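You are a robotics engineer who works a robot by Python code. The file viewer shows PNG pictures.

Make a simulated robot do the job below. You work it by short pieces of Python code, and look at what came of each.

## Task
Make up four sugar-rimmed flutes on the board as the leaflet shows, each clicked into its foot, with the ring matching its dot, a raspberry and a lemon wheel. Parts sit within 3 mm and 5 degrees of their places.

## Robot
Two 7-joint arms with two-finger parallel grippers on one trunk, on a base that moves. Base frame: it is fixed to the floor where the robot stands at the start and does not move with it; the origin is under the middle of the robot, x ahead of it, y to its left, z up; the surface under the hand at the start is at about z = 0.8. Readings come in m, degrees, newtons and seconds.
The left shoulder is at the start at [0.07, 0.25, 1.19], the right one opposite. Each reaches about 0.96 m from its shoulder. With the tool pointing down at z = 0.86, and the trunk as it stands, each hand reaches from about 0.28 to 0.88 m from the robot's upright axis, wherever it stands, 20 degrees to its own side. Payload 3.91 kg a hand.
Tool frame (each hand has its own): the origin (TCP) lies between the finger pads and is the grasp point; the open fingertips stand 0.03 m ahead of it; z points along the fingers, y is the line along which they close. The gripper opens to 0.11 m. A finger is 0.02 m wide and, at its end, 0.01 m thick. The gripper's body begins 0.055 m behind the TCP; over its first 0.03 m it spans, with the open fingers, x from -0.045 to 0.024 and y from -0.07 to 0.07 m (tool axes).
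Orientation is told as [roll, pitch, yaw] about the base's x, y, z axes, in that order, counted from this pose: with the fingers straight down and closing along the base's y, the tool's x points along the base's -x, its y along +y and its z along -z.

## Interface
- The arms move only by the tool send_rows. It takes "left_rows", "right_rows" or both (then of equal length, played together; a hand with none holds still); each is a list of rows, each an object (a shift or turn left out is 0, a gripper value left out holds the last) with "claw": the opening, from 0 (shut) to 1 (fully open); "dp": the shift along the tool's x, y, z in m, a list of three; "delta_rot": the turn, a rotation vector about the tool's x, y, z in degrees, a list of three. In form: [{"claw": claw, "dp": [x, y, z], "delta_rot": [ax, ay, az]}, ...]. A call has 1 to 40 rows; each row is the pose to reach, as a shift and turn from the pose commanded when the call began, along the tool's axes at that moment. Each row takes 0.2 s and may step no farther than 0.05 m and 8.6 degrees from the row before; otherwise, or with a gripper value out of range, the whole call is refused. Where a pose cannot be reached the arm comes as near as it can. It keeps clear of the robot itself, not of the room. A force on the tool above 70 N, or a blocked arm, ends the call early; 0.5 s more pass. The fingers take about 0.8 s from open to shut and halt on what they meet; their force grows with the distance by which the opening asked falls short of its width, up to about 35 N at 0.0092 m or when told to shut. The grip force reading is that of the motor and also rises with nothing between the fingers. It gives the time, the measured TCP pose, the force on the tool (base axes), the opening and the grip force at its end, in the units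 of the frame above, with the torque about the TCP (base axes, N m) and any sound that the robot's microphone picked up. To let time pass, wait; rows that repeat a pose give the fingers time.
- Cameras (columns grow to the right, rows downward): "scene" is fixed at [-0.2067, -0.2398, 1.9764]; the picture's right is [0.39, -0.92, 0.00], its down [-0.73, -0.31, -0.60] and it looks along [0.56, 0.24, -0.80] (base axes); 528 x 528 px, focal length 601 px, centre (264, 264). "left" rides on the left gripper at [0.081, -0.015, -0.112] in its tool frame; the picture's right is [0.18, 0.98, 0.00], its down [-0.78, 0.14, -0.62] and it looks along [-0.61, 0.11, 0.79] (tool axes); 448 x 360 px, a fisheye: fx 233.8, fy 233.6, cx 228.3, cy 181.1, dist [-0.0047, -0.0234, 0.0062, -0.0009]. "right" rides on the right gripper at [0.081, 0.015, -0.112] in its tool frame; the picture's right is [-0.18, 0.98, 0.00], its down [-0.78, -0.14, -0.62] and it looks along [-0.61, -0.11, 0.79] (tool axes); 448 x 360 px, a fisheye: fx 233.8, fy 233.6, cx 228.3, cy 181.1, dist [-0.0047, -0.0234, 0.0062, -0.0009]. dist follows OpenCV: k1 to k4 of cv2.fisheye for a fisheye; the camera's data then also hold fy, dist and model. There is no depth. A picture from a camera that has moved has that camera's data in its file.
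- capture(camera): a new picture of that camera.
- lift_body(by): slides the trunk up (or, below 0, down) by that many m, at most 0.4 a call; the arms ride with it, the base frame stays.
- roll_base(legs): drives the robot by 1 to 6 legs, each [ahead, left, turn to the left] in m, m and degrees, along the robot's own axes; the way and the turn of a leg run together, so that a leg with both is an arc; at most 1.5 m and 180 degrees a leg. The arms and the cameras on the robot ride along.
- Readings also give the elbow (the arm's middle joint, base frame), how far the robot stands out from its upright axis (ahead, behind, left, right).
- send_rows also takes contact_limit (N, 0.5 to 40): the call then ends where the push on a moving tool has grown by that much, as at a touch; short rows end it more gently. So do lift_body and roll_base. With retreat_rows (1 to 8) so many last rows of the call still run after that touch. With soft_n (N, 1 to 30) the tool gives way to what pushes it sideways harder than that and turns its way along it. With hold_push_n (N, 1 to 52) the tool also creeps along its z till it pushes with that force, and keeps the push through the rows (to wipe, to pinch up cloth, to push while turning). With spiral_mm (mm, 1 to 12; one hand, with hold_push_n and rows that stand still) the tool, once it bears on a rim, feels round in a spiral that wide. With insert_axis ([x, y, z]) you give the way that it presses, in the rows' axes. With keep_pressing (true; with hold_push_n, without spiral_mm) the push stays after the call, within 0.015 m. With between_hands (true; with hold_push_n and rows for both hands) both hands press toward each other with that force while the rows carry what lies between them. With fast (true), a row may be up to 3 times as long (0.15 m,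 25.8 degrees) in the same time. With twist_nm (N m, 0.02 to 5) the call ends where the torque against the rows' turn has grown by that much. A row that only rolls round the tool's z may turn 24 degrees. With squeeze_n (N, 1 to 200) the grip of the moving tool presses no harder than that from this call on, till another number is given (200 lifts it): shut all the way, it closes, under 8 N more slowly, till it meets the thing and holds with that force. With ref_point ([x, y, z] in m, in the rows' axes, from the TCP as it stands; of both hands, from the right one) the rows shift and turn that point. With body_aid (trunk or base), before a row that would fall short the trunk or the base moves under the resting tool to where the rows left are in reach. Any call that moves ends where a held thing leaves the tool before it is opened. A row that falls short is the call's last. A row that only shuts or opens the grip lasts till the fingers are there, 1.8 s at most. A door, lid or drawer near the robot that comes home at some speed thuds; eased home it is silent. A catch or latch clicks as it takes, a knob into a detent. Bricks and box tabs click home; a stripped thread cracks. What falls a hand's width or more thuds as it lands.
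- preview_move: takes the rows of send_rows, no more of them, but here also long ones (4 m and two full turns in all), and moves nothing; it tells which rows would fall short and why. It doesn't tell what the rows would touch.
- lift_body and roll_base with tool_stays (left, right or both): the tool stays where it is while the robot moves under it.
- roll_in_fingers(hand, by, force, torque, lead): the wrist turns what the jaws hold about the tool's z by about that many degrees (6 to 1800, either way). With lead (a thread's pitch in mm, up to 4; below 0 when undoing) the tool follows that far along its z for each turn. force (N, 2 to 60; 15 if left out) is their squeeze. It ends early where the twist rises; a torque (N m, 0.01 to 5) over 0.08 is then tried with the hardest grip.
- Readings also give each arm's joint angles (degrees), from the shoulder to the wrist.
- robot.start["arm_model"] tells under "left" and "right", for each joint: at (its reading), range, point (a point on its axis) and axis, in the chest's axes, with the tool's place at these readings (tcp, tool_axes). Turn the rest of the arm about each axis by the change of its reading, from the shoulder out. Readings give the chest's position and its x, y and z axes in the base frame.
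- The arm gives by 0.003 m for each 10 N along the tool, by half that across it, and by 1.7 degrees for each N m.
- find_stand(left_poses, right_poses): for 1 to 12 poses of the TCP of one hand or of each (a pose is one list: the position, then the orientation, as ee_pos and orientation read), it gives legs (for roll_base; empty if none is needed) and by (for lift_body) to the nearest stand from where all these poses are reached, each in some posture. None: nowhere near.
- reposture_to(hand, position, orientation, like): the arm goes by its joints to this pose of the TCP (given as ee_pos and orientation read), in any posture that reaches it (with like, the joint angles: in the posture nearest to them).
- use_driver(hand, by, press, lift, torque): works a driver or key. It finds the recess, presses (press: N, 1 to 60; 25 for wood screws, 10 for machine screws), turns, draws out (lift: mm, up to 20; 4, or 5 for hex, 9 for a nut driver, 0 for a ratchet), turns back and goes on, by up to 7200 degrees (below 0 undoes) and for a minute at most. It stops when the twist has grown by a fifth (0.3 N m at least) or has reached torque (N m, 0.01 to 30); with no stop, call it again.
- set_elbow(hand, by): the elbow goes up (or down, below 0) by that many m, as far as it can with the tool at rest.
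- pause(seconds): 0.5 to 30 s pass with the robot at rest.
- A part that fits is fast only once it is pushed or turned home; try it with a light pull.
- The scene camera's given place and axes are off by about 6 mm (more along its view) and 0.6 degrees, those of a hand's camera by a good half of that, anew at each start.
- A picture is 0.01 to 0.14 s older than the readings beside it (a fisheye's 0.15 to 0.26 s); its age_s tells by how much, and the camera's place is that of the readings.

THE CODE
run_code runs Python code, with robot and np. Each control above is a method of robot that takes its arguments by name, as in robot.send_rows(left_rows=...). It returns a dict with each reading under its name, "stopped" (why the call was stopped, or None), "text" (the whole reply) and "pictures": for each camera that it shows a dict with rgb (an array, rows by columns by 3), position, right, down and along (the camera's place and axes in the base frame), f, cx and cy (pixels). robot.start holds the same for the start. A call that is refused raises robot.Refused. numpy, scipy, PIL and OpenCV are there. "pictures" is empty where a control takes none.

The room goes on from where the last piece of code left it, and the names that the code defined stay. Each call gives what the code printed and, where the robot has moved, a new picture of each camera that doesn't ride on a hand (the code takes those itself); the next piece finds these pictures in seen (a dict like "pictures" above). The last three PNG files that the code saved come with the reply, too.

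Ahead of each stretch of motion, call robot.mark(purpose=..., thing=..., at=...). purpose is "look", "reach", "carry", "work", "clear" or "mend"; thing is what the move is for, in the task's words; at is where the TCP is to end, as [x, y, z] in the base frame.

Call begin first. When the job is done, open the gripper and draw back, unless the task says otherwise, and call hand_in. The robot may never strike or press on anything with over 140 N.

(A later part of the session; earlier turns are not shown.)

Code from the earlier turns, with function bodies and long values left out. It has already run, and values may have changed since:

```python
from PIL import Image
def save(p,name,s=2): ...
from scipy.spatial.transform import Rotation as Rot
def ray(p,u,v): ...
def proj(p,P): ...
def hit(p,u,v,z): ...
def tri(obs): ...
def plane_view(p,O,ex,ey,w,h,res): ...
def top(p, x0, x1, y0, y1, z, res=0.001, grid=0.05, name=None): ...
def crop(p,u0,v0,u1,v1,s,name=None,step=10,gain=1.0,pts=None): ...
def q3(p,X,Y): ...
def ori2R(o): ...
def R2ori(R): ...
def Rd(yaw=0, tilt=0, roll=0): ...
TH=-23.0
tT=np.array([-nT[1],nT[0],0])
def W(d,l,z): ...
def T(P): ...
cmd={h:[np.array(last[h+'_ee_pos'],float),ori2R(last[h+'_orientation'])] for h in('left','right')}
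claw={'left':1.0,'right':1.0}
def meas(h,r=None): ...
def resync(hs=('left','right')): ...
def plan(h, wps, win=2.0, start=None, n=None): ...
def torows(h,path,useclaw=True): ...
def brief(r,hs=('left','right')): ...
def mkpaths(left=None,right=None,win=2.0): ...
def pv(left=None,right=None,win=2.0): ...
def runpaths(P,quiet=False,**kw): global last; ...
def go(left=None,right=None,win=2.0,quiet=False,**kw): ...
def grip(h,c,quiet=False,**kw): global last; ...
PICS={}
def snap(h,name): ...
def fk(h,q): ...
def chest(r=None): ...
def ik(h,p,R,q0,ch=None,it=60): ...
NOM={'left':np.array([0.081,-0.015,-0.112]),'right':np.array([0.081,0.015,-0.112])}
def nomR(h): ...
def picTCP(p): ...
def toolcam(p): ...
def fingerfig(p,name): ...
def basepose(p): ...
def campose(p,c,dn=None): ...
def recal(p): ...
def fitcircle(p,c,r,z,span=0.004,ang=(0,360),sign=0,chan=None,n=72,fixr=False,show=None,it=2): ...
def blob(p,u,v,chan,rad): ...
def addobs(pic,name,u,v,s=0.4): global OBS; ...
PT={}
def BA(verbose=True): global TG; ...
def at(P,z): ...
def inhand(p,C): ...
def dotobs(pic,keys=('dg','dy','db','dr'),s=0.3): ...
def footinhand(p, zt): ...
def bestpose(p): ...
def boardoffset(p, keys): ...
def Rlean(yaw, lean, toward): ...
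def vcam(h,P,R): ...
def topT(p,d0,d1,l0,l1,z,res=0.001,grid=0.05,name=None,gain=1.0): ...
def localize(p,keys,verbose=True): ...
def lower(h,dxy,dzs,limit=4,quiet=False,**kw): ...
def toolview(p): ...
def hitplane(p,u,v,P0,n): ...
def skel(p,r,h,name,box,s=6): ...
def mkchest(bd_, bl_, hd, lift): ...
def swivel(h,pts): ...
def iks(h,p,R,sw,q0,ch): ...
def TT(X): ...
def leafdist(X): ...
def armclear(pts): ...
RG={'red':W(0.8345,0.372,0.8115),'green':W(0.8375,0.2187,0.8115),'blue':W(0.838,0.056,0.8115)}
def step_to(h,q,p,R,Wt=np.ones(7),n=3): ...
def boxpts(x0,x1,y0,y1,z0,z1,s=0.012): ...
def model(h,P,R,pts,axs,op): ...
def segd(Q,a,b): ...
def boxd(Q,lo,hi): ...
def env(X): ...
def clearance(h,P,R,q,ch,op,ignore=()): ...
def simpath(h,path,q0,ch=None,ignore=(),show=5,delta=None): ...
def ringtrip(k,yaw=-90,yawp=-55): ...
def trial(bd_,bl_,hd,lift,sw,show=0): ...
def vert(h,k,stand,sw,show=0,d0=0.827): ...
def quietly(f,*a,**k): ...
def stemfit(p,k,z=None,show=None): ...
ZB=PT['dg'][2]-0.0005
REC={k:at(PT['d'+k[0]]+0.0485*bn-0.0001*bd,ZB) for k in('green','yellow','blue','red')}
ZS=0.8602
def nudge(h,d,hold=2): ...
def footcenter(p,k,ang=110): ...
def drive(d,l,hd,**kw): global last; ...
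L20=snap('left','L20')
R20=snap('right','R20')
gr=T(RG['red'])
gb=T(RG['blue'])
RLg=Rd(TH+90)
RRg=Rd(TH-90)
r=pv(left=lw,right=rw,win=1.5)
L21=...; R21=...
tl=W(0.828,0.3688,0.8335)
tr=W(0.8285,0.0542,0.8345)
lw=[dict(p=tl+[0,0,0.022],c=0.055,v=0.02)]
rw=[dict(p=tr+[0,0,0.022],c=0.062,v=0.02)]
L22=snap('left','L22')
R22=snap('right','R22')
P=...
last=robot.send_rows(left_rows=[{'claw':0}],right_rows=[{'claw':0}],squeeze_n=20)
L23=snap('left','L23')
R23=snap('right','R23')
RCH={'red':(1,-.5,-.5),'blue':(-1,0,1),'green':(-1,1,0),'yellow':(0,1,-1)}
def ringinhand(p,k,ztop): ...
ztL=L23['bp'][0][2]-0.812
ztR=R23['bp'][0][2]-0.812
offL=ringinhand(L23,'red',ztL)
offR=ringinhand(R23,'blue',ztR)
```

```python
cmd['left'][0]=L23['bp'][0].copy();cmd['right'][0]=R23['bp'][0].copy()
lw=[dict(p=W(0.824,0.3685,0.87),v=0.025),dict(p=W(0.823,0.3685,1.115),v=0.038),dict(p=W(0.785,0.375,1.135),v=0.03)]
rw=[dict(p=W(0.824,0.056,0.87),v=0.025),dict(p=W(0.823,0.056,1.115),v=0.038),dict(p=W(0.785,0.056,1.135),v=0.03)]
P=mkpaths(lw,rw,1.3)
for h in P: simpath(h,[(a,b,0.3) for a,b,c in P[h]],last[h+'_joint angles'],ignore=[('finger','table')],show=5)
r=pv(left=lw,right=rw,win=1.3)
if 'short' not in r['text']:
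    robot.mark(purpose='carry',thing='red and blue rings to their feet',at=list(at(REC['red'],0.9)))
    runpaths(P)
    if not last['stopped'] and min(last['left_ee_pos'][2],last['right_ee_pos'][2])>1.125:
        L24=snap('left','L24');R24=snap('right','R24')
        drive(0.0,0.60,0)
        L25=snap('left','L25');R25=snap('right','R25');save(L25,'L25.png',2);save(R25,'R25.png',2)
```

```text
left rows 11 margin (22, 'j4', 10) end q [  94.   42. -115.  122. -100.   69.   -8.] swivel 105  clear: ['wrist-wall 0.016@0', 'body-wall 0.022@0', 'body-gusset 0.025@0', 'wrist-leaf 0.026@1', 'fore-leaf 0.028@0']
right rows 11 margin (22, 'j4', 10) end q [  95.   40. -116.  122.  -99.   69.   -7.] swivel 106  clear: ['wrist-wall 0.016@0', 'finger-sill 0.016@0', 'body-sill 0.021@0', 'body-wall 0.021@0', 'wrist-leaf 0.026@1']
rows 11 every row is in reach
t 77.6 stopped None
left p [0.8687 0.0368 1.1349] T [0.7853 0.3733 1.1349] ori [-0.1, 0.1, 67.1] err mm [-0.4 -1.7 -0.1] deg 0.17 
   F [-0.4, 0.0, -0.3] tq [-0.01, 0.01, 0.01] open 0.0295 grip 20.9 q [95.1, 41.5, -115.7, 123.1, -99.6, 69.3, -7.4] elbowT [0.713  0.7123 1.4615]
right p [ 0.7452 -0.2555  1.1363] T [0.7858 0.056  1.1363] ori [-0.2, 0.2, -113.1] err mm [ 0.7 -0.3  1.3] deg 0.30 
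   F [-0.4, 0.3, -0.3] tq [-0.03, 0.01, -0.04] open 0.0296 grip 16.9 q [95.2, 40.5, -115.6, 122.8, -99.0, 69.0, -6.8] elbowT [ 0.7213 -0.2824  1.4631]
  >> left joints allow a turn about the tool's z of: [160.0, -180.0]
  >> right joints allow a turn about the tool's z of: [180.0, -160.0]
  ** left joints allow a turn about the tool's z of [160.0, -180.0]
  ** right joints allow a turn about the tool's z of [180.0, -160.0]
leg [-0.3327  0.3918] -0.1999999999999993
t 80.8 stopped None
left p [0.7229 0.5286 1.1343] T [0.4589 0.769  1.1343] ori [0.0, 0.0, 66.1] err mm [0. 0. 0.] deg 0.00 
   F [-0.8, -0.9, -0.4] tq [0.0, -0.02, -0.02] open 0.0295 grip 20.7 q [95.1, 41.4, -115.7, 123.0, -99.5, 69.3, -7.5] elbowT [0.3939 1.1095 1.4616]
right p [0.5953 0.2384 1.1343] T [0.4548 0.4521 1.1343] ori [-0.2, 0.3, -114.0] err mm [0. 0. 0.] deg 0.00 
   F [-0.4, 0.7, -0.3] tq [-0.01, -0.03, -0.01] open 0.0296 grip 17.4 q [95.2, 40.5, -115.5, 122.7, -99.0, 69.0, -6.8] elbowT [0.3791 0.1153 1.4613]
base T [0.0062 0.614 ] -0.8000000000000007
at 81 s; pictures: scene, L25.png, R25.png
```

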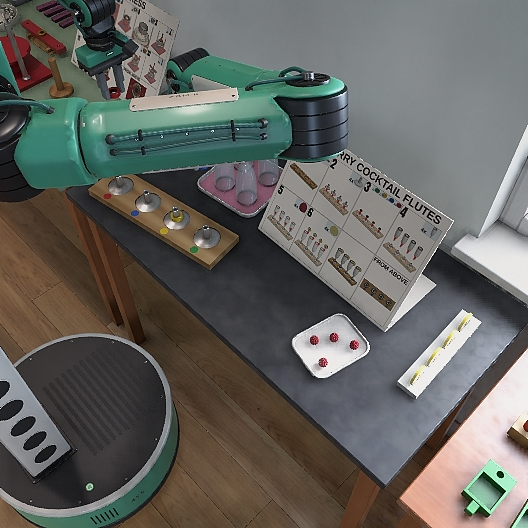

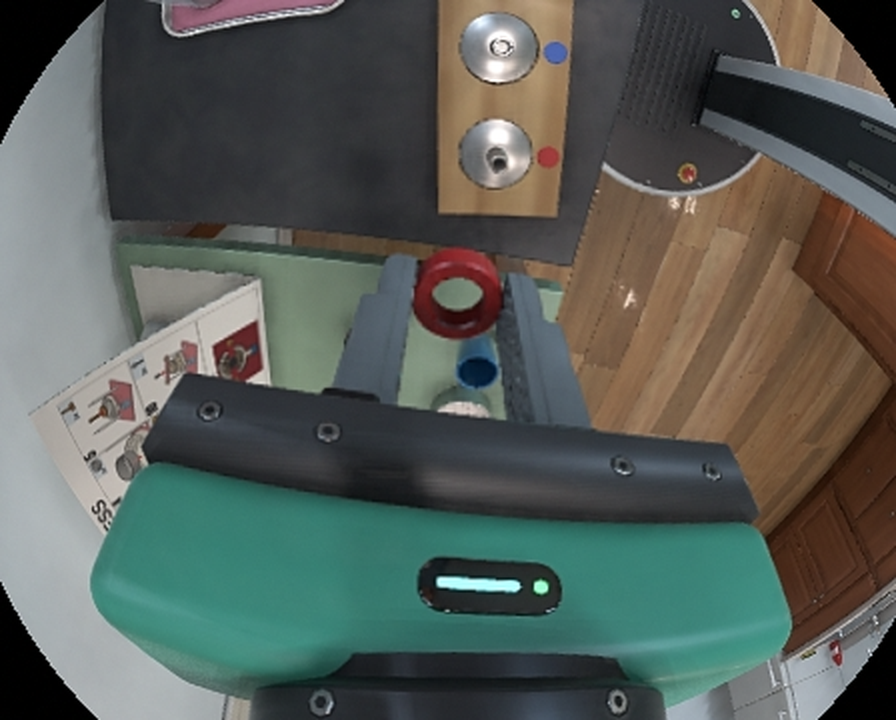

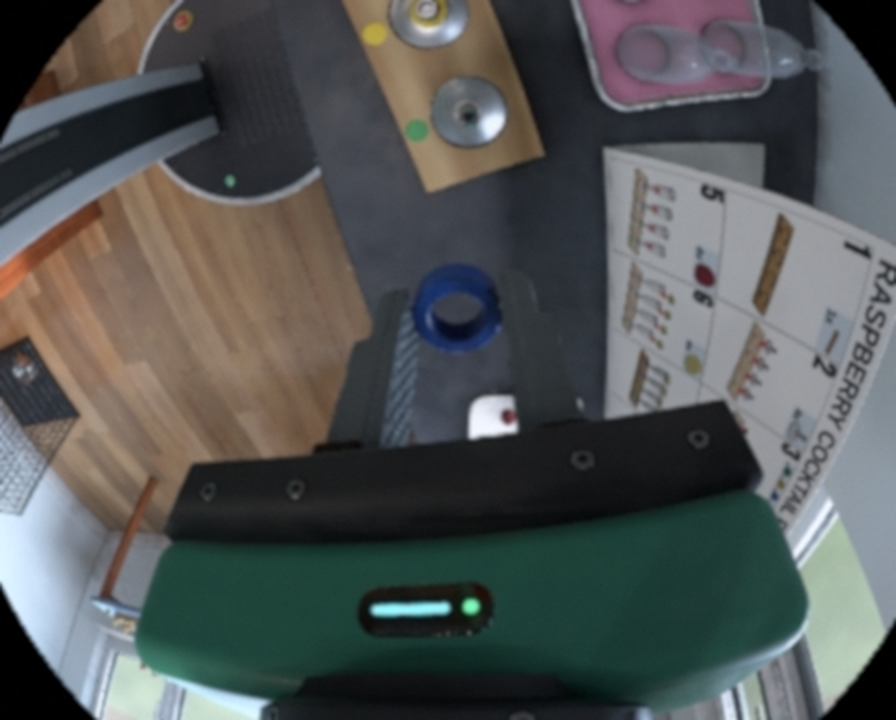

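```python
def ringerr(h,k,off,name,keys):
    p=snap(h,name);P_,R=localize(p,keys);C=footcenter(p,k);e=P_+R@off-C;print(name,'ring minus foot mm',np.round(e[:2]*1000,1),'ring bottom z %.4f'%(P_+R@off)[2],'foot minus recess',np.round((C-REC[k])[:2]*1000,1));return e,p
P_,R=localize(L25,('db','dr'));cmd['left'][0]=P_.copy()
offL=ringinhand(L25,'red',ztL);RL=Rd(66)
tL=at(PT['s_red'],ZS+0.005)-RL@offL
lw=[dict(p=tL+[0,0,0.04],R=RL),dict(p=tL+[0,0,0.008],v=0.02),dict(p=tL,v=0.005),dict(t=1.5)]
P=mkpaths(lw,None,1.6);simpath('left',[(a,b,0.3) for a,b,c in P['left']],last['left_joint angles'])
r=pv(left=lw,win=1.6)
if 'short' not in r['text']:
    robot.mark(purpose='carry',thing='red ring onto the red foot',at=list(tL))
    runpaths(P)
    e,p=ringerr('left','red',offL,'L26',('db','dr'));save(p,'c1.png',2)
```

```text
localize dn [0.1 1.2 0.1] [ 0.15 -0.01 -0.02] res px [-0.1  0.1  0.1  0.1]
ring in hand [0.0002 0.0001 0.0198] [-0.0002  0.      0.0313] [ 0.0007 -0.0001  0.0198] 0.0089
left rows 11 margin (22, 'j3', 10) end q [  71.   34. -125.  105. -124.   53.   -2.] swivel 110  clear: ['finger-stem_red 0.014@9', 'finger-board 0.046@9', 'finger-table 0.067@9', 'finger-stem_blue 0.081@9', 'body-stem_red 0.091@9']
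rows 11 every row is in reach
t 83.2 stopped None
left p [0.6917 0.5553 0.8985] T [0.4197 0.7814 0.8985] ori [-0.1, 0.1, 66.1] err mm [-1.4  1.5  1.8] deg 0.17 
   F [-0.2, 0.5, -0.1] tq [0.02, -0.01, 0.01] open 0.0295 grip 20.6 q [70.2, 34.7, -124.6, 106.1, -125.1, 53.9, -1.4] elbowT [0.3949 1.0721 1.3211]
  >> left joints allow a turn about the tool's z of: [180.0, -230.0]
  ** left joints allow a turn about the tool's z of [180.0, -230.0]
localize dn [ 0.3 -1.8 -1.1] [-0.04 -0.03  0.12] res px [-0.2  0.   0.1 -0.2]
L26 ring minus foot mm [-1.3 -0.7] ring bottom z 0.8655 foot minus recess [-0.2  0.1]
at 83 s; pictures: scene, c1.png
```

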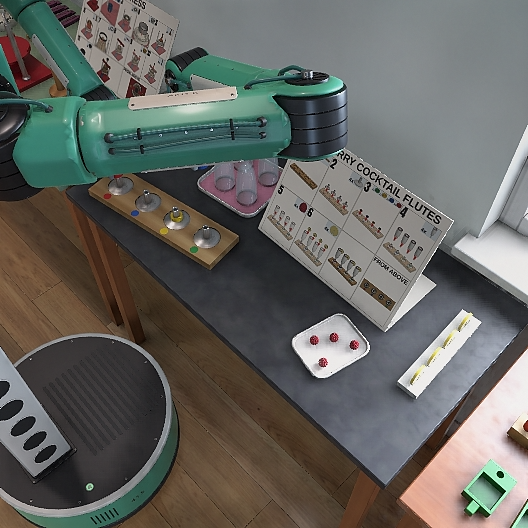

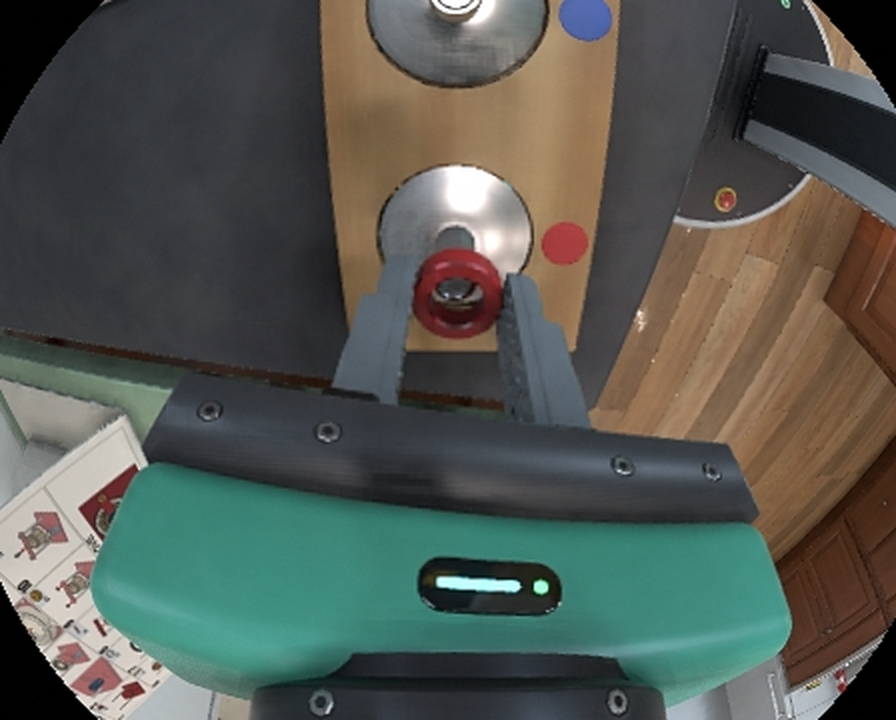

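```python
def placering(h,k,off,e,tag,keys):
    robot.mark(purpose='carry',thing=k+' ring onto the '+k+' foot',at=list(at(REC[k],0.8255+off[2])))
    zb=e[2]+ZB-0.0014
    for it in range(3):
        if np.hypot(*e[:2])<0.0006 and zb<ZS+0.0045: break
        nudge(h,[-0.75*e[0],-0.75*e[1],-max(0,zb-ZS-0.003)],hold=2)
        e,p=ringerr(h,k,off,'%s_%d'%(tag,it),keys);zb=e[2]+ZB-0.0014
    tot=zb-0.8235
    dz=[0.002,0.005,0.009]+list(np.arange(0.014,tot-0.004,0.005))+[tot-0.003,tot-0.001,tot+0.001]
    r=lower(h,-e*0.5,dz,limit=6,soft_n=2)
    e,p=ringerr(h,k,off,tag+'_e',keys);crop(p,130,40,330,200,5,'c1.png');return e,p
e,p=placering('left','red',offL,e,'L27',('db','dr'))
```

```text
localize dn [ 0.4 -0.8 -0.6] [ 0.   -0.03  0.11] res px [-0.2  0.   0.2 -0.1]
L27_0 ring minus foot mm [ 0.2 -0.6] ring bottom z 0.8646 foot minus recess [-0.2  0. ]
localize dn [ 1.3 -1.  -0.4] [-0.01 -0.05  0.11] res px [-0.2 -0.1  0.1  0. ]
L27_1 ring minus foot mm [1.1 0.1] ring bottom z 0.8618 foot minus recess [-0.3 -0. ]
localize dn [ 0.4 -1.  -0.4] [-0.01 -0.02  0.08] res px [-0.1 -0.   0.1 -0.1]
L27_2 ring minus foot mm [0.1 0.5] ring bottom z 0.8617 foot minus recess [-0.2  0.1]
t 87.8 stopped stopped in row 10 (left hand): the force on the tool changed by as much as was asked; the commanded pose now lies on the row's line, as far along as the tool got
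left p [0.6907 0.5559 0.8584] T [0.4186 0.7816 0.8584] ori [0.0, 0.1, 66.1] err mm [-2.3  1.4  4.5] deg 0.14 
   F [0.6, 0.0, 0.0] tq [0.02, 0.01, -0.01] open 0.0295 grip 20.1 q [66.0, 32.8, -124.6, 100.5, -126.8, 51.2, -2.3] elbowT [0.3924 1.0643 1.2889]
  >> left joints allow a turn about the tool's z of: [180.0, -230.0]
  >> stopped in row 10 (left hand): the force on the tool changed by as much as was asked; the commanded pose now lies on the row's line, as far along as the tool got
  ** left joints allow a turn about the tool's z of [180.0, -230.0]
  ** stopped in row 10 (left hand) the force on the tool changed by as much as was asked; the commanded pose now lies on the row's line, as far along as the tool got
localize dn [ 1.1 -1.1 -0.2] [ 0.01 -0.03  0.12] res px [-0.2 -0.1  0.1  0. ]
L27_e ring minus foot mm [-0.9  0.3] ring bottom z 0.8266 foot minus recess [-0.4  0.4]
at 88 s; pictures: scene, c1.png
```

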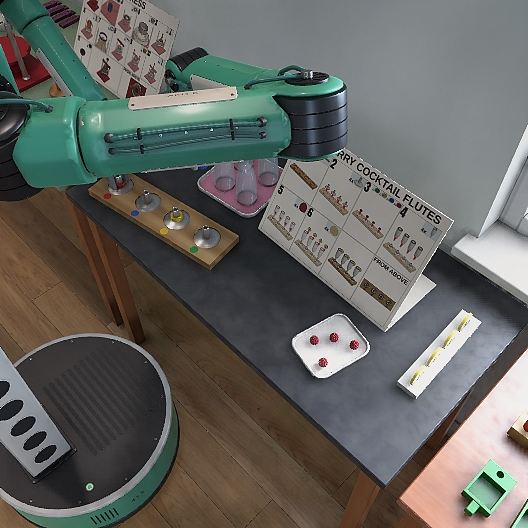

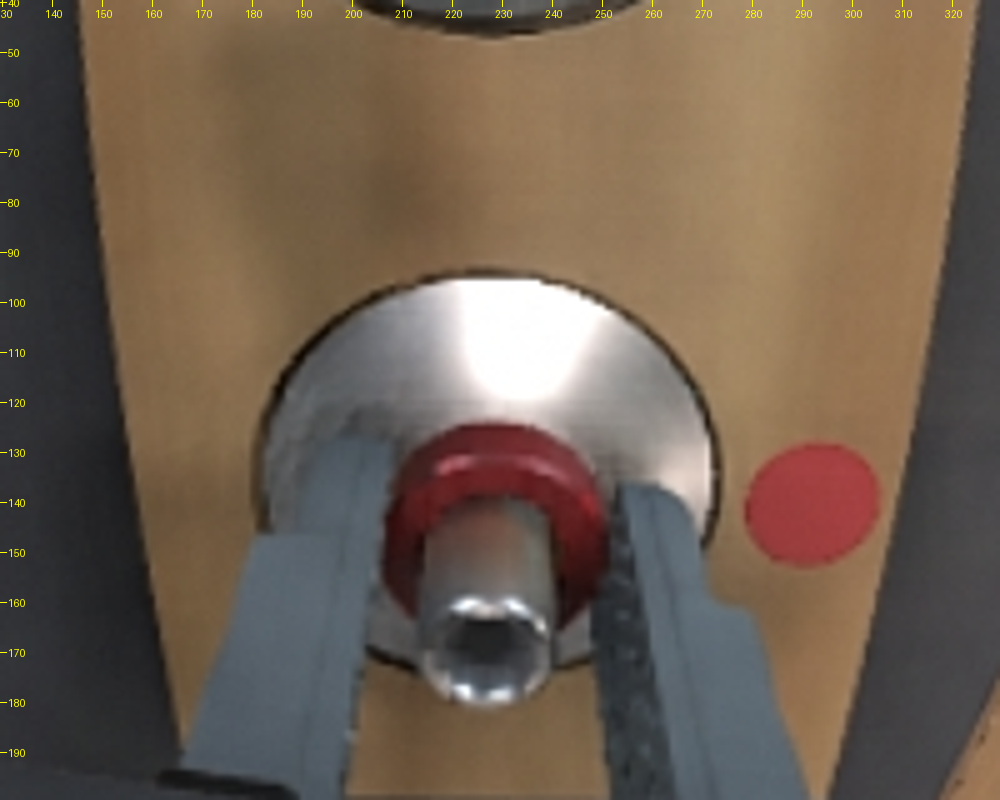

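```python
robot.mark(purpose='clear',thing='red ring',at=list(W(0.46,0.93,1.135)))
grip('left',0.05,True)
R25b=snap('right','R25b');P_,R=localize(R25b,('dg','dy'));cmd['right'][0]=P_.copy();offR=ringinhand(R25b,'blue',ztR)
RR=Rd(-110);tR=at(PT['s_blue']+[0,0.0005,0],ZS+0.005)-RR@offR
lw=[dict(p=cmd['left'][0]+[0,0,0.06],v=0.035),dict(p=W(0.45,0.93,1.06)),dict(p=W(0.46,0.96,1.135)),dict(t=5)]
rw=[dict(t=2),dict(p=W(0.445,0.55,1.0),R=RR),dict(p=tR+[0,0,0.04]),dict(p=tR+[0,0,0.008],v=0.02),dict(p=tR,v=0.005),dict(t=1.5)]
P=mkpaths(lw,rw,1.6)
simpath('left',P['left'],last['left_joint angles']);simpath('right',[(a,b,0.3) for a,b,c in P['right']],last['right_joint angles'])
print('hand gap',np.round([np.linalg.norm((a[0]+a[1]@NOM['left'])-(b[0]+b[1]@NOM['right'])) for a,b in zip(P['left'],P['right'])],2))
r=pv(left=lw,right=rw,win=1.6)
if 'short' not in r['text']:
    robot.mark(purpose='carry',thing='blue ring onto the blue foot',at=list(tR))
    runpaths(P)
    e,p=ringerr('right','blue',offR,'R26',('db','dr'));save(p,'c1.png',2)
```

```text
skip dg 0.009410806987214663 0.00013642981902888852
localize dn [ 1.   0.5 -0. ] [ 0.06 -0.12 -0.05] res px [ 0.1 -0.2]
ring in hand [-0.0003  0.0002  0.0216] [-0.001  -0.0002  0.0331] [0.0007 0.     0.0216] 0.0083
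left rows 16 margin (21, 'j3', 7) end q [ 102.   68. -124.  121.  -99.   68.  -37.] swivel 107  clear: ['finger-stem_red 0.013@0', 'finger-board 0.017@0', 'finger-table 0.038@0', 'body-stem_red 0.062@0', 'finger-stem_blue 0.081@0']
right rows 16 margin (22, 'j4', 0) end q [  67.    2. -119.   83. -112.   60.    0.] swivel 98  clear: ['finger-stem_blue 0.014@14', 'finger-board 0.047@14', 'finger-table 0.068@14', 'finger-stem_yellow 0.080@8', 'finger-stem_red 0.083@14']
hand gap [0.32 0.3  0.27 0.23 0.2  0.19 0.19 0.2  0.21 0.23 0.24 0.26 0.26 0.26 0.26 0.26]
rows 16 every row is in reach
t 92.4 stopped None
left p [0.8008 0.7049 1.1334] T [0.4617 0.9618 1.1334] ori [0.0, 0.1, 66.1] err mm [ 2.3  1.  -1.6] deg 0.00 
   F [-0.3, 0.8, -0.9] tq [-0.02, 0.01, -0.02] open 0.0497 grip 0.1 q [95.1, 69.9, -116.2, 122.0, -100.4, 70.9, -36.5] elbowT [0.2345 1.2315 1.4516]
right p [0.6678 0.4548 0.8971] T [0.437  0.6796 0.8971] ori [-0.2, -0.1, -110.0] err mm [-1.9 -1.6 -1.4] deg 0.22 
   F [-0.5, 0.0, 0.3] tq [-0.02, 0.0, 0.01] open 0.0296 grip 17.2 q [66.8, 2.2, -118.8, 84.1, -113.4, 60.5, 0.5] elbowT [0.4359 0.3613 1.2776]
  >> left joints allow a turn about the tool's z of: [130.0, -210.0]
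  >> right joints allow a turn about the tool's z of: [210.0, -180.0]
  ** left joints allow a turn about the tool's z of [130.0, -210.0]
  ** right joints allow a turn about the tool's z of [210.0, -180.0]
localize dn [ 1.8  1.4 -0.5] [ 0.04 -0.06 -0.06] res px [ 0.1 -0.1 -0.  -0.1]
R26 ring minus foot mm [ 0.1 -0.3] ring bottom z 0.8635 foot minus recess [-0.1 -1. ]
at 92 s; pictures: scene, c1.png
```

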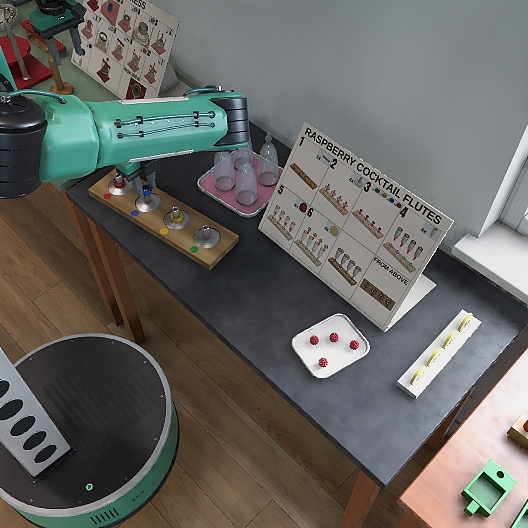

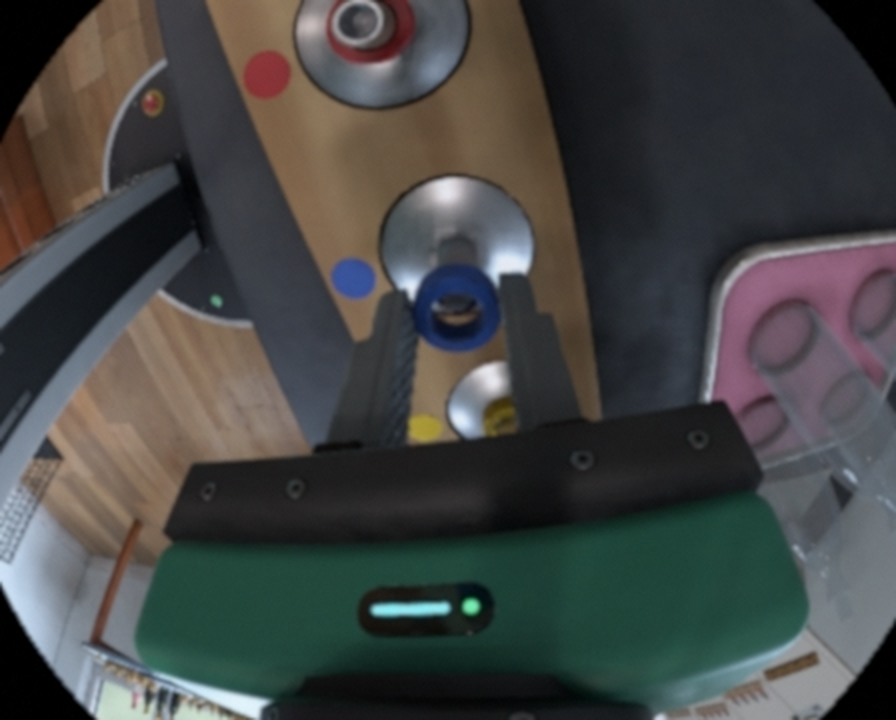

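```python
e,p=placering('right','blue',offR,e,'R27',('db','dr'))
```

```text
t 93.4 stopped stopped in row 3 (right hand): the force on the tool changed by as much as was asked; the commanded pose now lies on the row's line, as far along as the tool got
right p [0.6692 0.4547 0.8963] T [0.4383 0.68   0.8963] ori [-0.3, -0.2, -110.0] err mm [-0.5 -1.9 38.9] deg 0.36 
   F [0.9, 0.2, 0.4] tq [0.03, -0.02, 0.0] open 0.0295 grip 21.3 q [66.6, 2.1, -118.7, 83.8, -113.3, 60.5, 0.2] elbowT [0.4328 0.3632 1.2746]
  >> right joints allow a turn about the tool's z of: [210.0, -170.0]
  >> stopped in row 3 (right hand): the force on the tool changed by as much as was asked; the commanded pose now lies on the row's line, as far along as the tool got
  ** right joints allow a turn about the tool's z of [210.0, -170.0]
  ** stopped in row 3 (right hand) the force on the tool changed by as much as was asked; the commanded pose now lies on the row's line, as far along as the tool got
localize dn [ 1.6  0.9 -3.2] [-0.01 -0.1  -0.03] res px [-0.  -0.5  0.2  0.3]
R27_e ring minus foot mm [ 0.7 -0.3] ring bottom z 0.8601 foot minus recess [ 0.1 -1.6]
at 93 s; pictures: scene, c1.png
```

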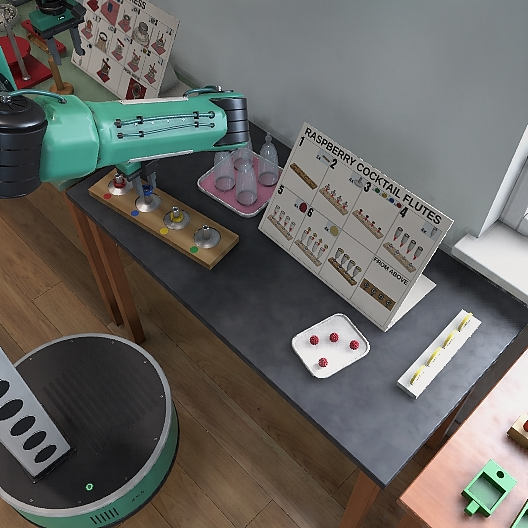

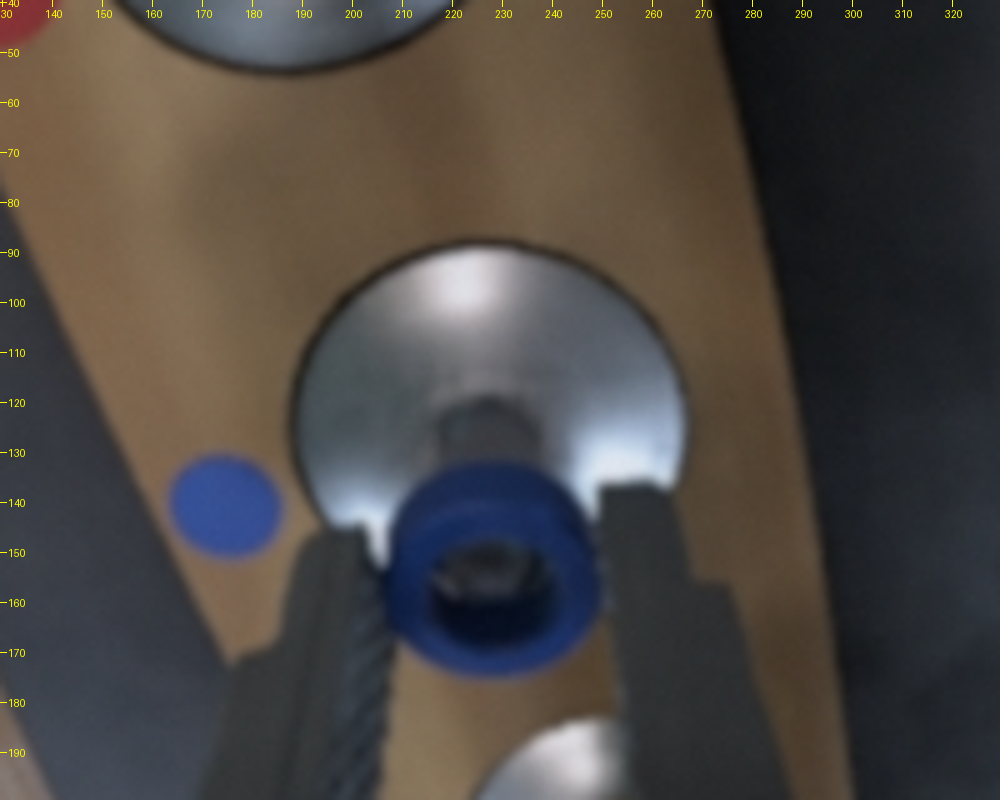

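```python
last=robot.pause(seconds=0.5);brief(last,['right'])
e,p=ringerr('right','blue',offR,'R28',('db','dr'))
a=crop(PICS['R26'],195,110,262,185,10,gain=1.8);b=crop(p,195,110,262,185,10,gain=1.8)
im=Image.new('RGB',(a.width*2,a.height));im.paste(a,(0,0));im.paste(b,(a.width,0));im.save('c1.png')
def ringmodel(p,off,tilt=0,tilt2=0):
    q=toolcam(p);th=np.linspace(0,6.283,40);Rt=Rot.from_euler('yx',[tilt,tilt2],degrees=True).as_matrix();c=off-[0,0,0.006]
    X=np.vstack([np.c_[r*np.cos(th),r*np.sin(th),np.full(40,z)] for r,z in((0.0152,-0.0055),(0.0152,0.0055),(0.009,-0.0058),(0.009,0.0058))]);return proj(q,c+X@Rt.T)
a=crop(PICS['R26'],195,110,262,185,10,gain=1.8,pts=ringmodel(p,offR));b=crop(p,195,110,262,185,10,gain=1.8,pts=ringmodel(p,offR))
im=Image.new('RGB',(a.width*2,a.height));im.paste(a,(0,0));im.paste(b,(a.width,0));im.save('c2.png')
```

```text
t 94.0 stopped None
right p [0.6692 0.4545 0.8966] T [0.4384 0.6798 0.8966] ori [-0.3, -0.2, -110.0] err mm [ 0.  -0.2  0.3] deg 0.00 
   F [-0.6, 1.2, 0.5] tq [0.0, 0.0, 0.05] open 0.0295 grip 20.3 q [66.7, 2.1, -118.7, 83.8, -113.2, 60.6, 0.1] elbowT [0.4328 0.3632 1.2746]
  ** left_mean force [-0.01, 0.0, -0.16]
  ** right_mean force [-0.22, 0.11, -0.05]
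localize dn [ 1.3  1.  -0.5] [ 0.02 -0.05 -0.05] res px [ 0.  -0.1  0.  -0.1]
R28 ring minus foot mm [ 0.6 -0.8] ring bottom z 0.8631 foot minus recess [ 0.  -1.2]
at 94 s; pictures: scene, c1.png, c2.png
```

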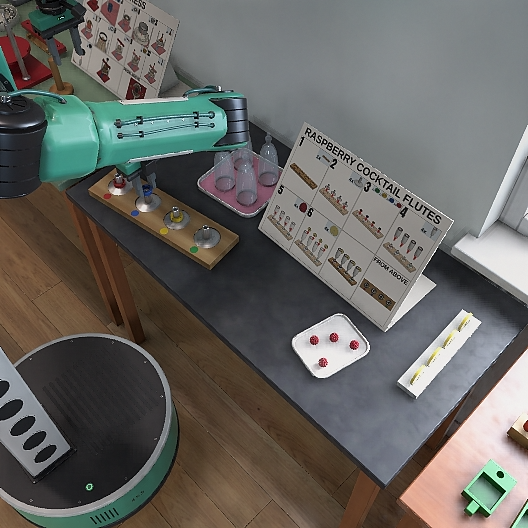

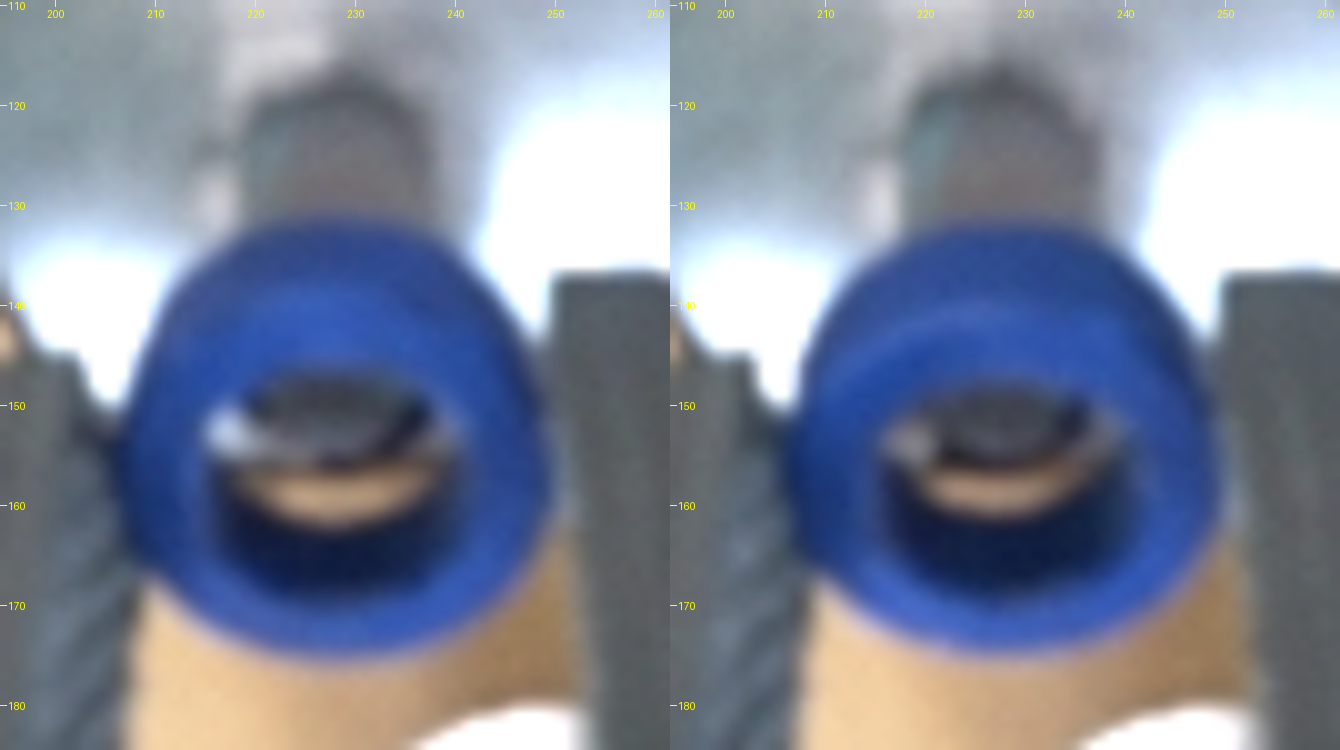

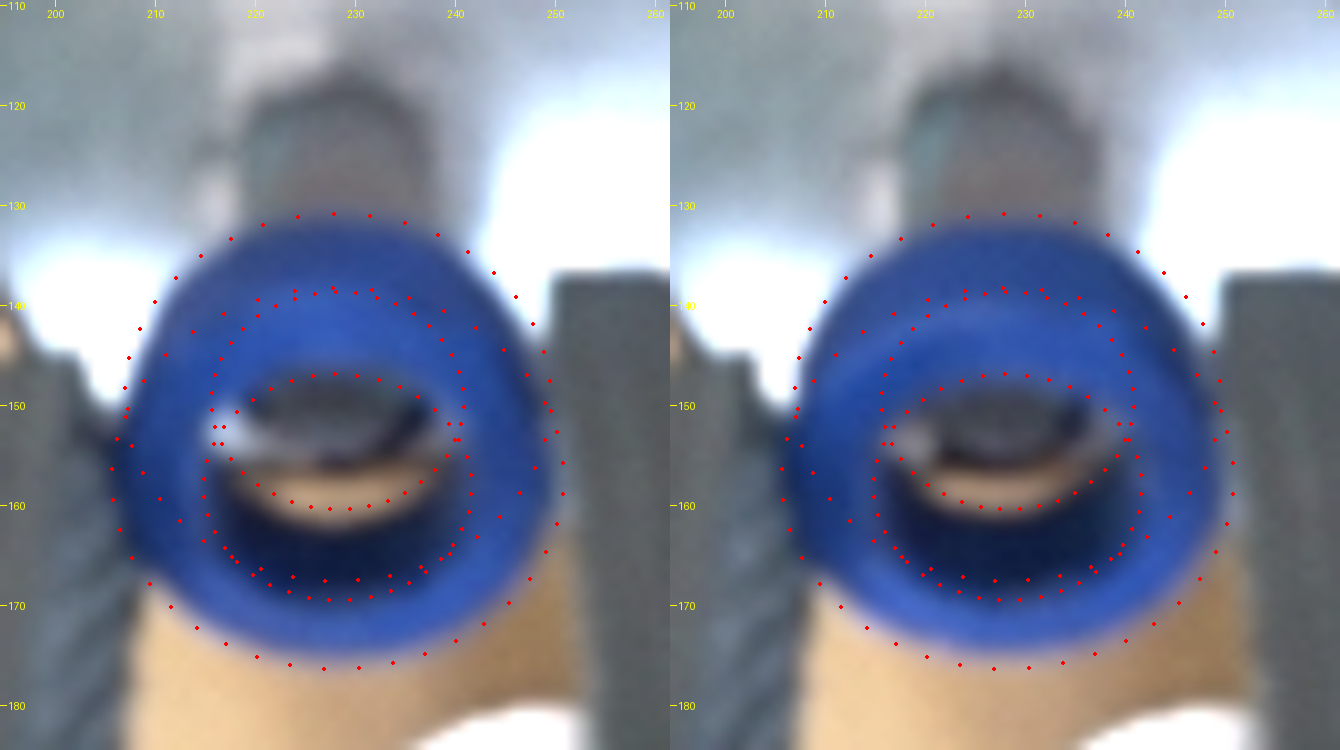

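```python
robot.mark(purpose='mend',thing='blue ring onto the blue foot',at=list(at(REC['blue'],0.8255+offR[2])))
P0,R0_=cmd['right'];cr=P0+R0_@(offR-[0,0,0.006])
Rn=R0_@Rot.from_euler('y',-4.5,degrees=True).as_matrix()
print('camera side edge dz',(Rn@[0.015,0,0]-R0_@[0.015,0,0])[2])
Pn=cr+np.array([-0.0004,0.0010,0])-Rn@(offR-[0,0,0.006])
runpaths({'right':[(Pn,Rn,0)]*3},True)
offc=offR-[0,0,0.006]
e,p=ringerr('right','blue',offc,'R29',('db','dr'));crop(p,195,110,262,185,10,'c1.png',gain=1.8)
```

```text
camera side edge dz -0.0011767017258524721
localize dn [ 1.7  0.8 -0.5] [ 0.03 -0.06 -0.01] res px [ 0.1 -0.1 -0.1 -0.1]
R29 ring minus foot mm [0.8 0.8] ring bottom z 0.8689 foot minus recess [-0.2 -1.5]
at 95 s; pictures: scene, c1.png
```

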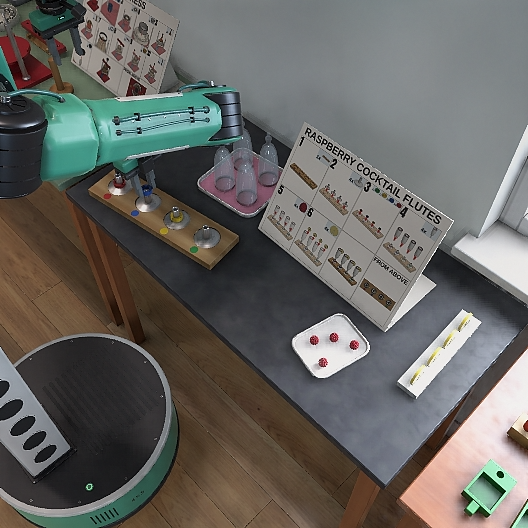

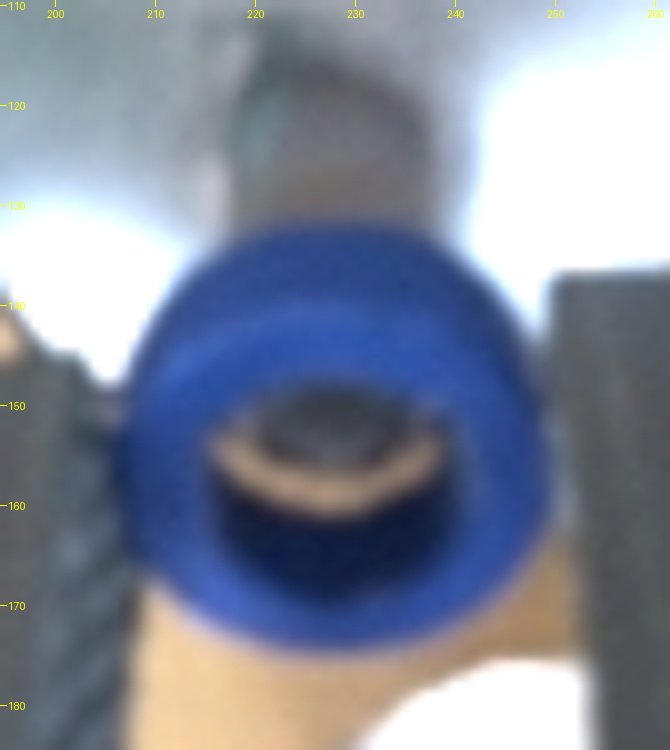

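```python
th=np.linspace(0,6.283,40)
def stemcirc(p,C,z=None,r=0.008): return proj(p,at(C,z or ZS)+np.c_[r*np.cos(th),r*np.sin(th),0*th])
ims=[]
for nm,k,off,tilt in(('R13','yellow',np.array([0.00065,-0.0002,0.0337]),0),('R26','blue',offR,0),('R29','blue',offR,6)):
    p=PICS[nm];C=footcenter(p,k);print(nm,(C-REC[k])*1000)
    ims.append(crop(p,200,115,256,180,9,gain=1.8,pts=np.vstack([ringmodel(p,off,tilt)[120:],stemcirc(p,C),stemcirc(p,C,0.8255)])))
    P_,R=bestpose(p);print((P_+R@off)[2]);g=p['rgb'][144:168,226:230].astype(float).mean((1,2));print(np.round(g))
im=Image.new('RGB',(ims[0].width*3,ims[0].height));[im.paste(a,(i*a.width,0)) for i,a in enumerate(ims)];im.save('c1.png')
```

```text
R13 [ 0.3901 -0.3389 -1.4   ]
0.8622549154525693
[56. 43. 35. 31. 30. 32. 37. 42. 46. 46. 41. 34. 30. 34. 35. 33. 28. 25. 24. 23. 22. 22. 28. 42.]
R26 [-0.0603 -1.0232 -1.4   ]
0.8635370680817539
[62. 61. 56. 48. 40. 37. 37. 42. 47. 52. 54. 47. 39. 50. 71. 84. 83. 68. 47. 28. 20. 20. 20. 21.]
R29 [-0.1599 -1.4529 -1.4   ]
0.8629055766824935
[58. 59. 58. 54. 46. 38. 36. 36. 40. 43. 48. 50. 53. 62. 75. 79. 67. 45. 26. 20. 21. 21. 22. 21.]
at 95 s; pictures: c1.png
```

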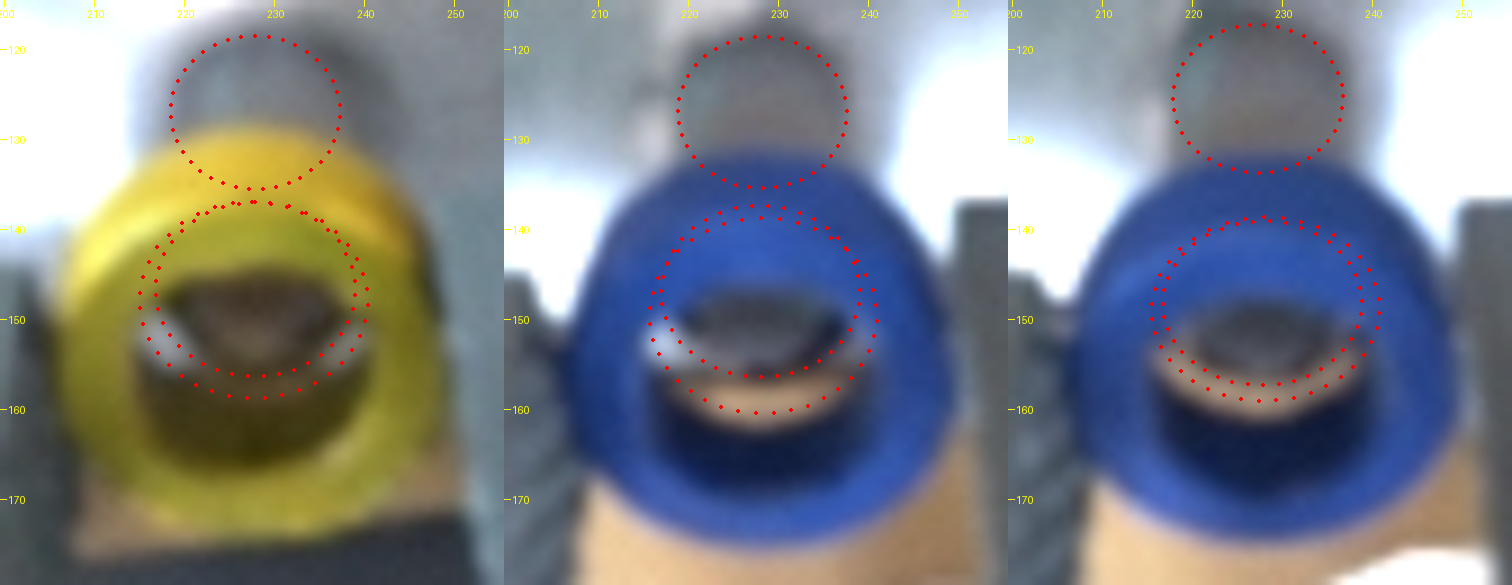

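```python
robot.mark(purpose='carry',thing='blue ring onto the blue foot',at=list(at(REC['blue'],0.8255+offR[2])))
r=lower('right',(-0.0004,0.0),(0.002,0.004,0.007,0.011,0.016,0.021,0.026,0.031,0.035,0.038,0.040),limit=6,soft_n=2)
e,p=ringerr('right','blue',offR,'R30',('db','dr'));crop(p,130,40,330,200,5,'c1.png')
```

```text
t 97.6 stopped stopped in row 11 (right hand): the force on the tool changed by as much as was asked; the commanded pose now lies on the row's line, as far along as the tool got
right p [0.6714 0.4577 0.8618] T [0.4392 0.6837 0.8618] ori [-0.1, -4.3, -110.2] err mm [ 2.3 -0.   5.6] deg 0.49 
   F [-0.1, 0.7, -0.6] tq [-0.02, 0.0, 0.0] open 0.0297 grip 20.8 q [63.4, -1.7, -120.6, 76.4, -113.3, 61.9, -1.2] elbowT [0.4246 0.389  1.2567]
  >> right joints allow a turn about the tool's z of: [200.0, -170.0]
  >> stopped in row 11 (right hand): the force on the tool changed by as much as was asked; the commanded pose now lies on the row's line, as far along as the tool got
  ** right joints allow a turn about the tool's z of [200.0, -170.0]
  ** stopped in row 11 (right hand) the force on the tool changed by as much as was asked; the commanded pose now lies on the row's line, as far along as the tool got
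localize dn [ 0.9  0.3 -0.5] [ 0.01 -0.03  0.01] res px [ 0.1 -0.1 -0.  -0. ]
R30 ring minus foot mm [ 1.4 -0.1] ring bottom z 0.8279 foot minus recess [-0.  -1.4]
at 98 s; pictures: scene, c1.png
```

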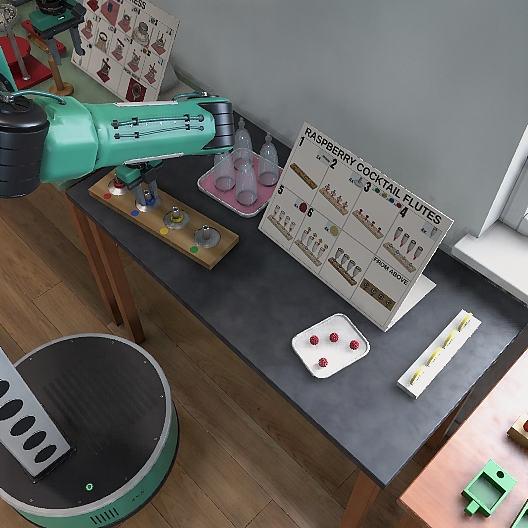

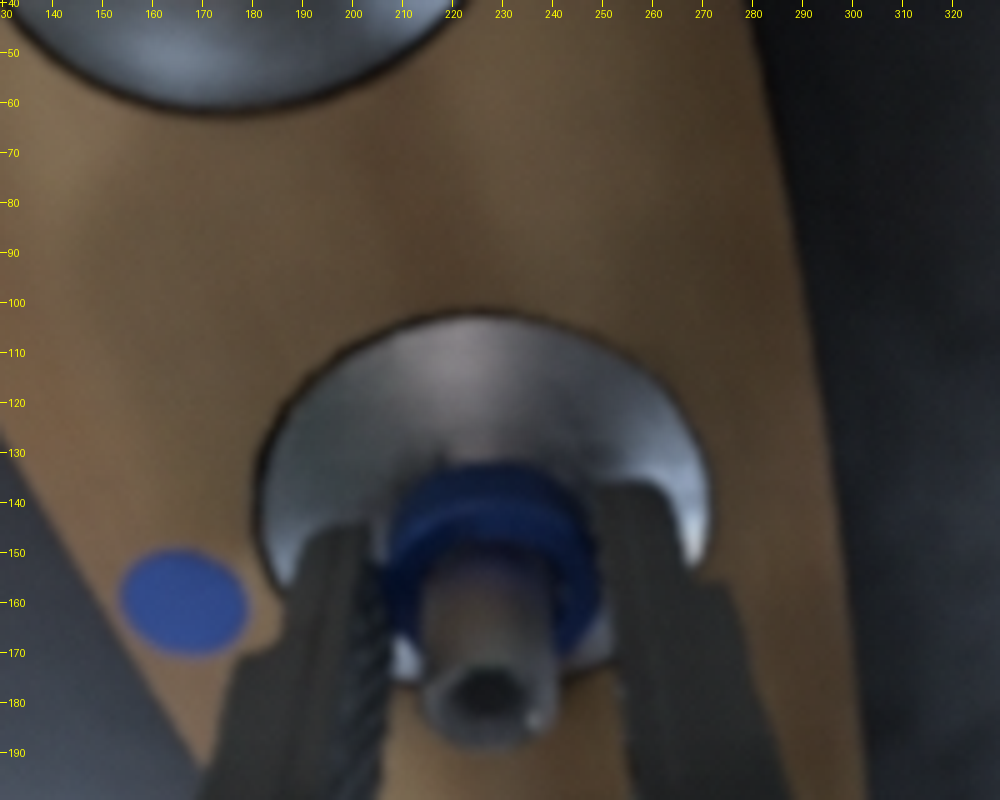

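```python
robot.mark(purpose='clear',thing='blue ring',at=list(cmd['right'][0]+[0,0,0.06]))
grip('right',0.05,True)
bx,by,bh=last['robot x, y, heading'];Rb=Rot.from_euler('z',bh,degrees=True).as_matrix();B0=np.array([bx,by,0])
Ph=B0+Rb@np.array([0.46,-0.164,1.135]);Rh=Rd(bh-90)
rw=[dict(p=cmd['right'][0]+[0,0,0.06],v=0.035),dict(p=Ph,R=Rh,c=0.058)]
P=mkpaths(None,rw,1.5);q,_,_=simpath('right',P['right'],last['right_joint angles'])
ch2=mkchest(0.33,0.383,0,0.25)
simpath('right',[(a,b,0.52) for a,b,c in plan('right',[dict(p=W(0.824,0.219,1.11)),dict(p=W(0.827,0.219,0.832))],win=0.5,start=(W(0.79,0.219,1.135),Rd(TH-90)))],q,ch2,ignore=[('finger','table')],show=8)
robot.mark(purpose='reach',thing='green ring behind the leaflet',at=list(W(0.828,0.219,0.833)))
runpaths(P);print('swivel',swivel('right',fk('right',last['right_joint angles'])[2]))
R31=snap('right','R31')
if not last['stopped'] and last['right_ee_pos'][2]>1.125:
    drive(0.325,0.385,0)
    R32=snap('right','R32');save(R32,'R32.png',2)
    C,rr,res=fitcircle(R32,RG['green'],0.0152,0.809,0.005,sign=-1,chan=RCH['green']);print(T(C),rr,res);RG['green']=at(C,0.812)
    g=T(RG['green']);path=plan('right',[dict(p=W(0.824,g[1],1.11),R=Rd(TH-90),c=0.06),dict(p=W(0.828,g[1],0.832))],win=0.5)
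    simpath('right',path,last['right_joint angles'],ignore=[('finger','table')],show=8)
```

```text
right rows 11 margin (22, 'j2', 0) end q [  93.   42. -114.  120.  -99.   70.  -10.] swivel 105  clear: ['finger-stem_blue 0.015@0', 'finger-board 0.021@0', 'finger-table 0.042@0', 'body-stem_blue 0.067@0', 'finger-stem_yellow 0.081@0']
right rows 8 margin (25, 'j3', 7) end q [  65.   26. -122.   83. -113.   48.  -18.] swivel 110  clear: ['wrist-wall 0.016@7', 'body-wall 0.021@7', 'fore-leaf 0.023@7', 'finger-wall 0.028@7', 'wrist-leaf 0.029@6', 'body-leaf 0.031@3', 'fore-wall 0.033@7', 'flange-wall 0.037@7']
t 100.9 stopped None
right p [0.5983 0.2288 1.1353] T [0.4613 0.4444 1.1353] ori [0.4, -0.1, -113.8] err mm [-2.   1.8  0.3] deg 0.41 
   F [-0.3, 0.4, -0.7] tq [0.0, -0.02, -0.04] open 0.058 grip 0.1 q [92.7, 41.8, -113.9, 121.4, -100.8, 70.2, -8.7] elbowT [0.3818 0.1077 1.4566]
  >> right joints allow a turn about the tool's z of: [180.0, -160.0]
  ** right joints allow a turn about the tool's z of [180.0, -160.0]
swivel 104.23287857492417
leg [ 0.3204 -0.2267] 0.8000000000000007
t 104.0 stopped None
left p [0.998  0.3716 1.1345] T [0.7735 0.732  1.1345] ori [0.0, 0.0, 67.0] err mm [0. 0. 0.] deg 0.00 
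   F [0.0, -0.3, -0.6] tq [-0.03, 0.01, -0.01] open 0.0497 grip 0.1 q [94.7, 69.9, -116.4, 121.8, -100.8, 70.5, -36.6] elbowT [0.5481 0.9998 1.4548]
right p [ 0.8029 -0.1043  1.1361] T [0.7798 0.2177 1.1361] ori [0.4, -0.2, -113.2] err mm [0. 0. 0.] deg 0.00 
   F [0.4, 0.0, 0.1] tq [0.01, 0.01, -0.03] open 0.058 grip 0.0 q [92.7, 41.8, -114.0, 121.5, -100.8, 70.2, -8.6] elbowT [ 0.7003 -0.1231  1.4567]
base T [0.3211 0.3793] -0.10000000000000142
[0.8331 0.213  0.809 ] 0.01593862625959636 0.00023300961188374783
right rows 8 margin (26, 'j3', 7) end q [  64.   26. -121.   80. -112.   47.  -21.] swivel 110  clear: ['wrist-wall 0.015@7', 'body-wall 0.020@7', 'fore-leaf 0.021@7', 'finger-wall 0.026@7', 'wrist-leaf 0.030@6', 'body-leaf 0.032@3', 'fore-wall 0.032@7', 'flange-wall 0.036@7']
at 104 s; pictures: scene, R32.png
```

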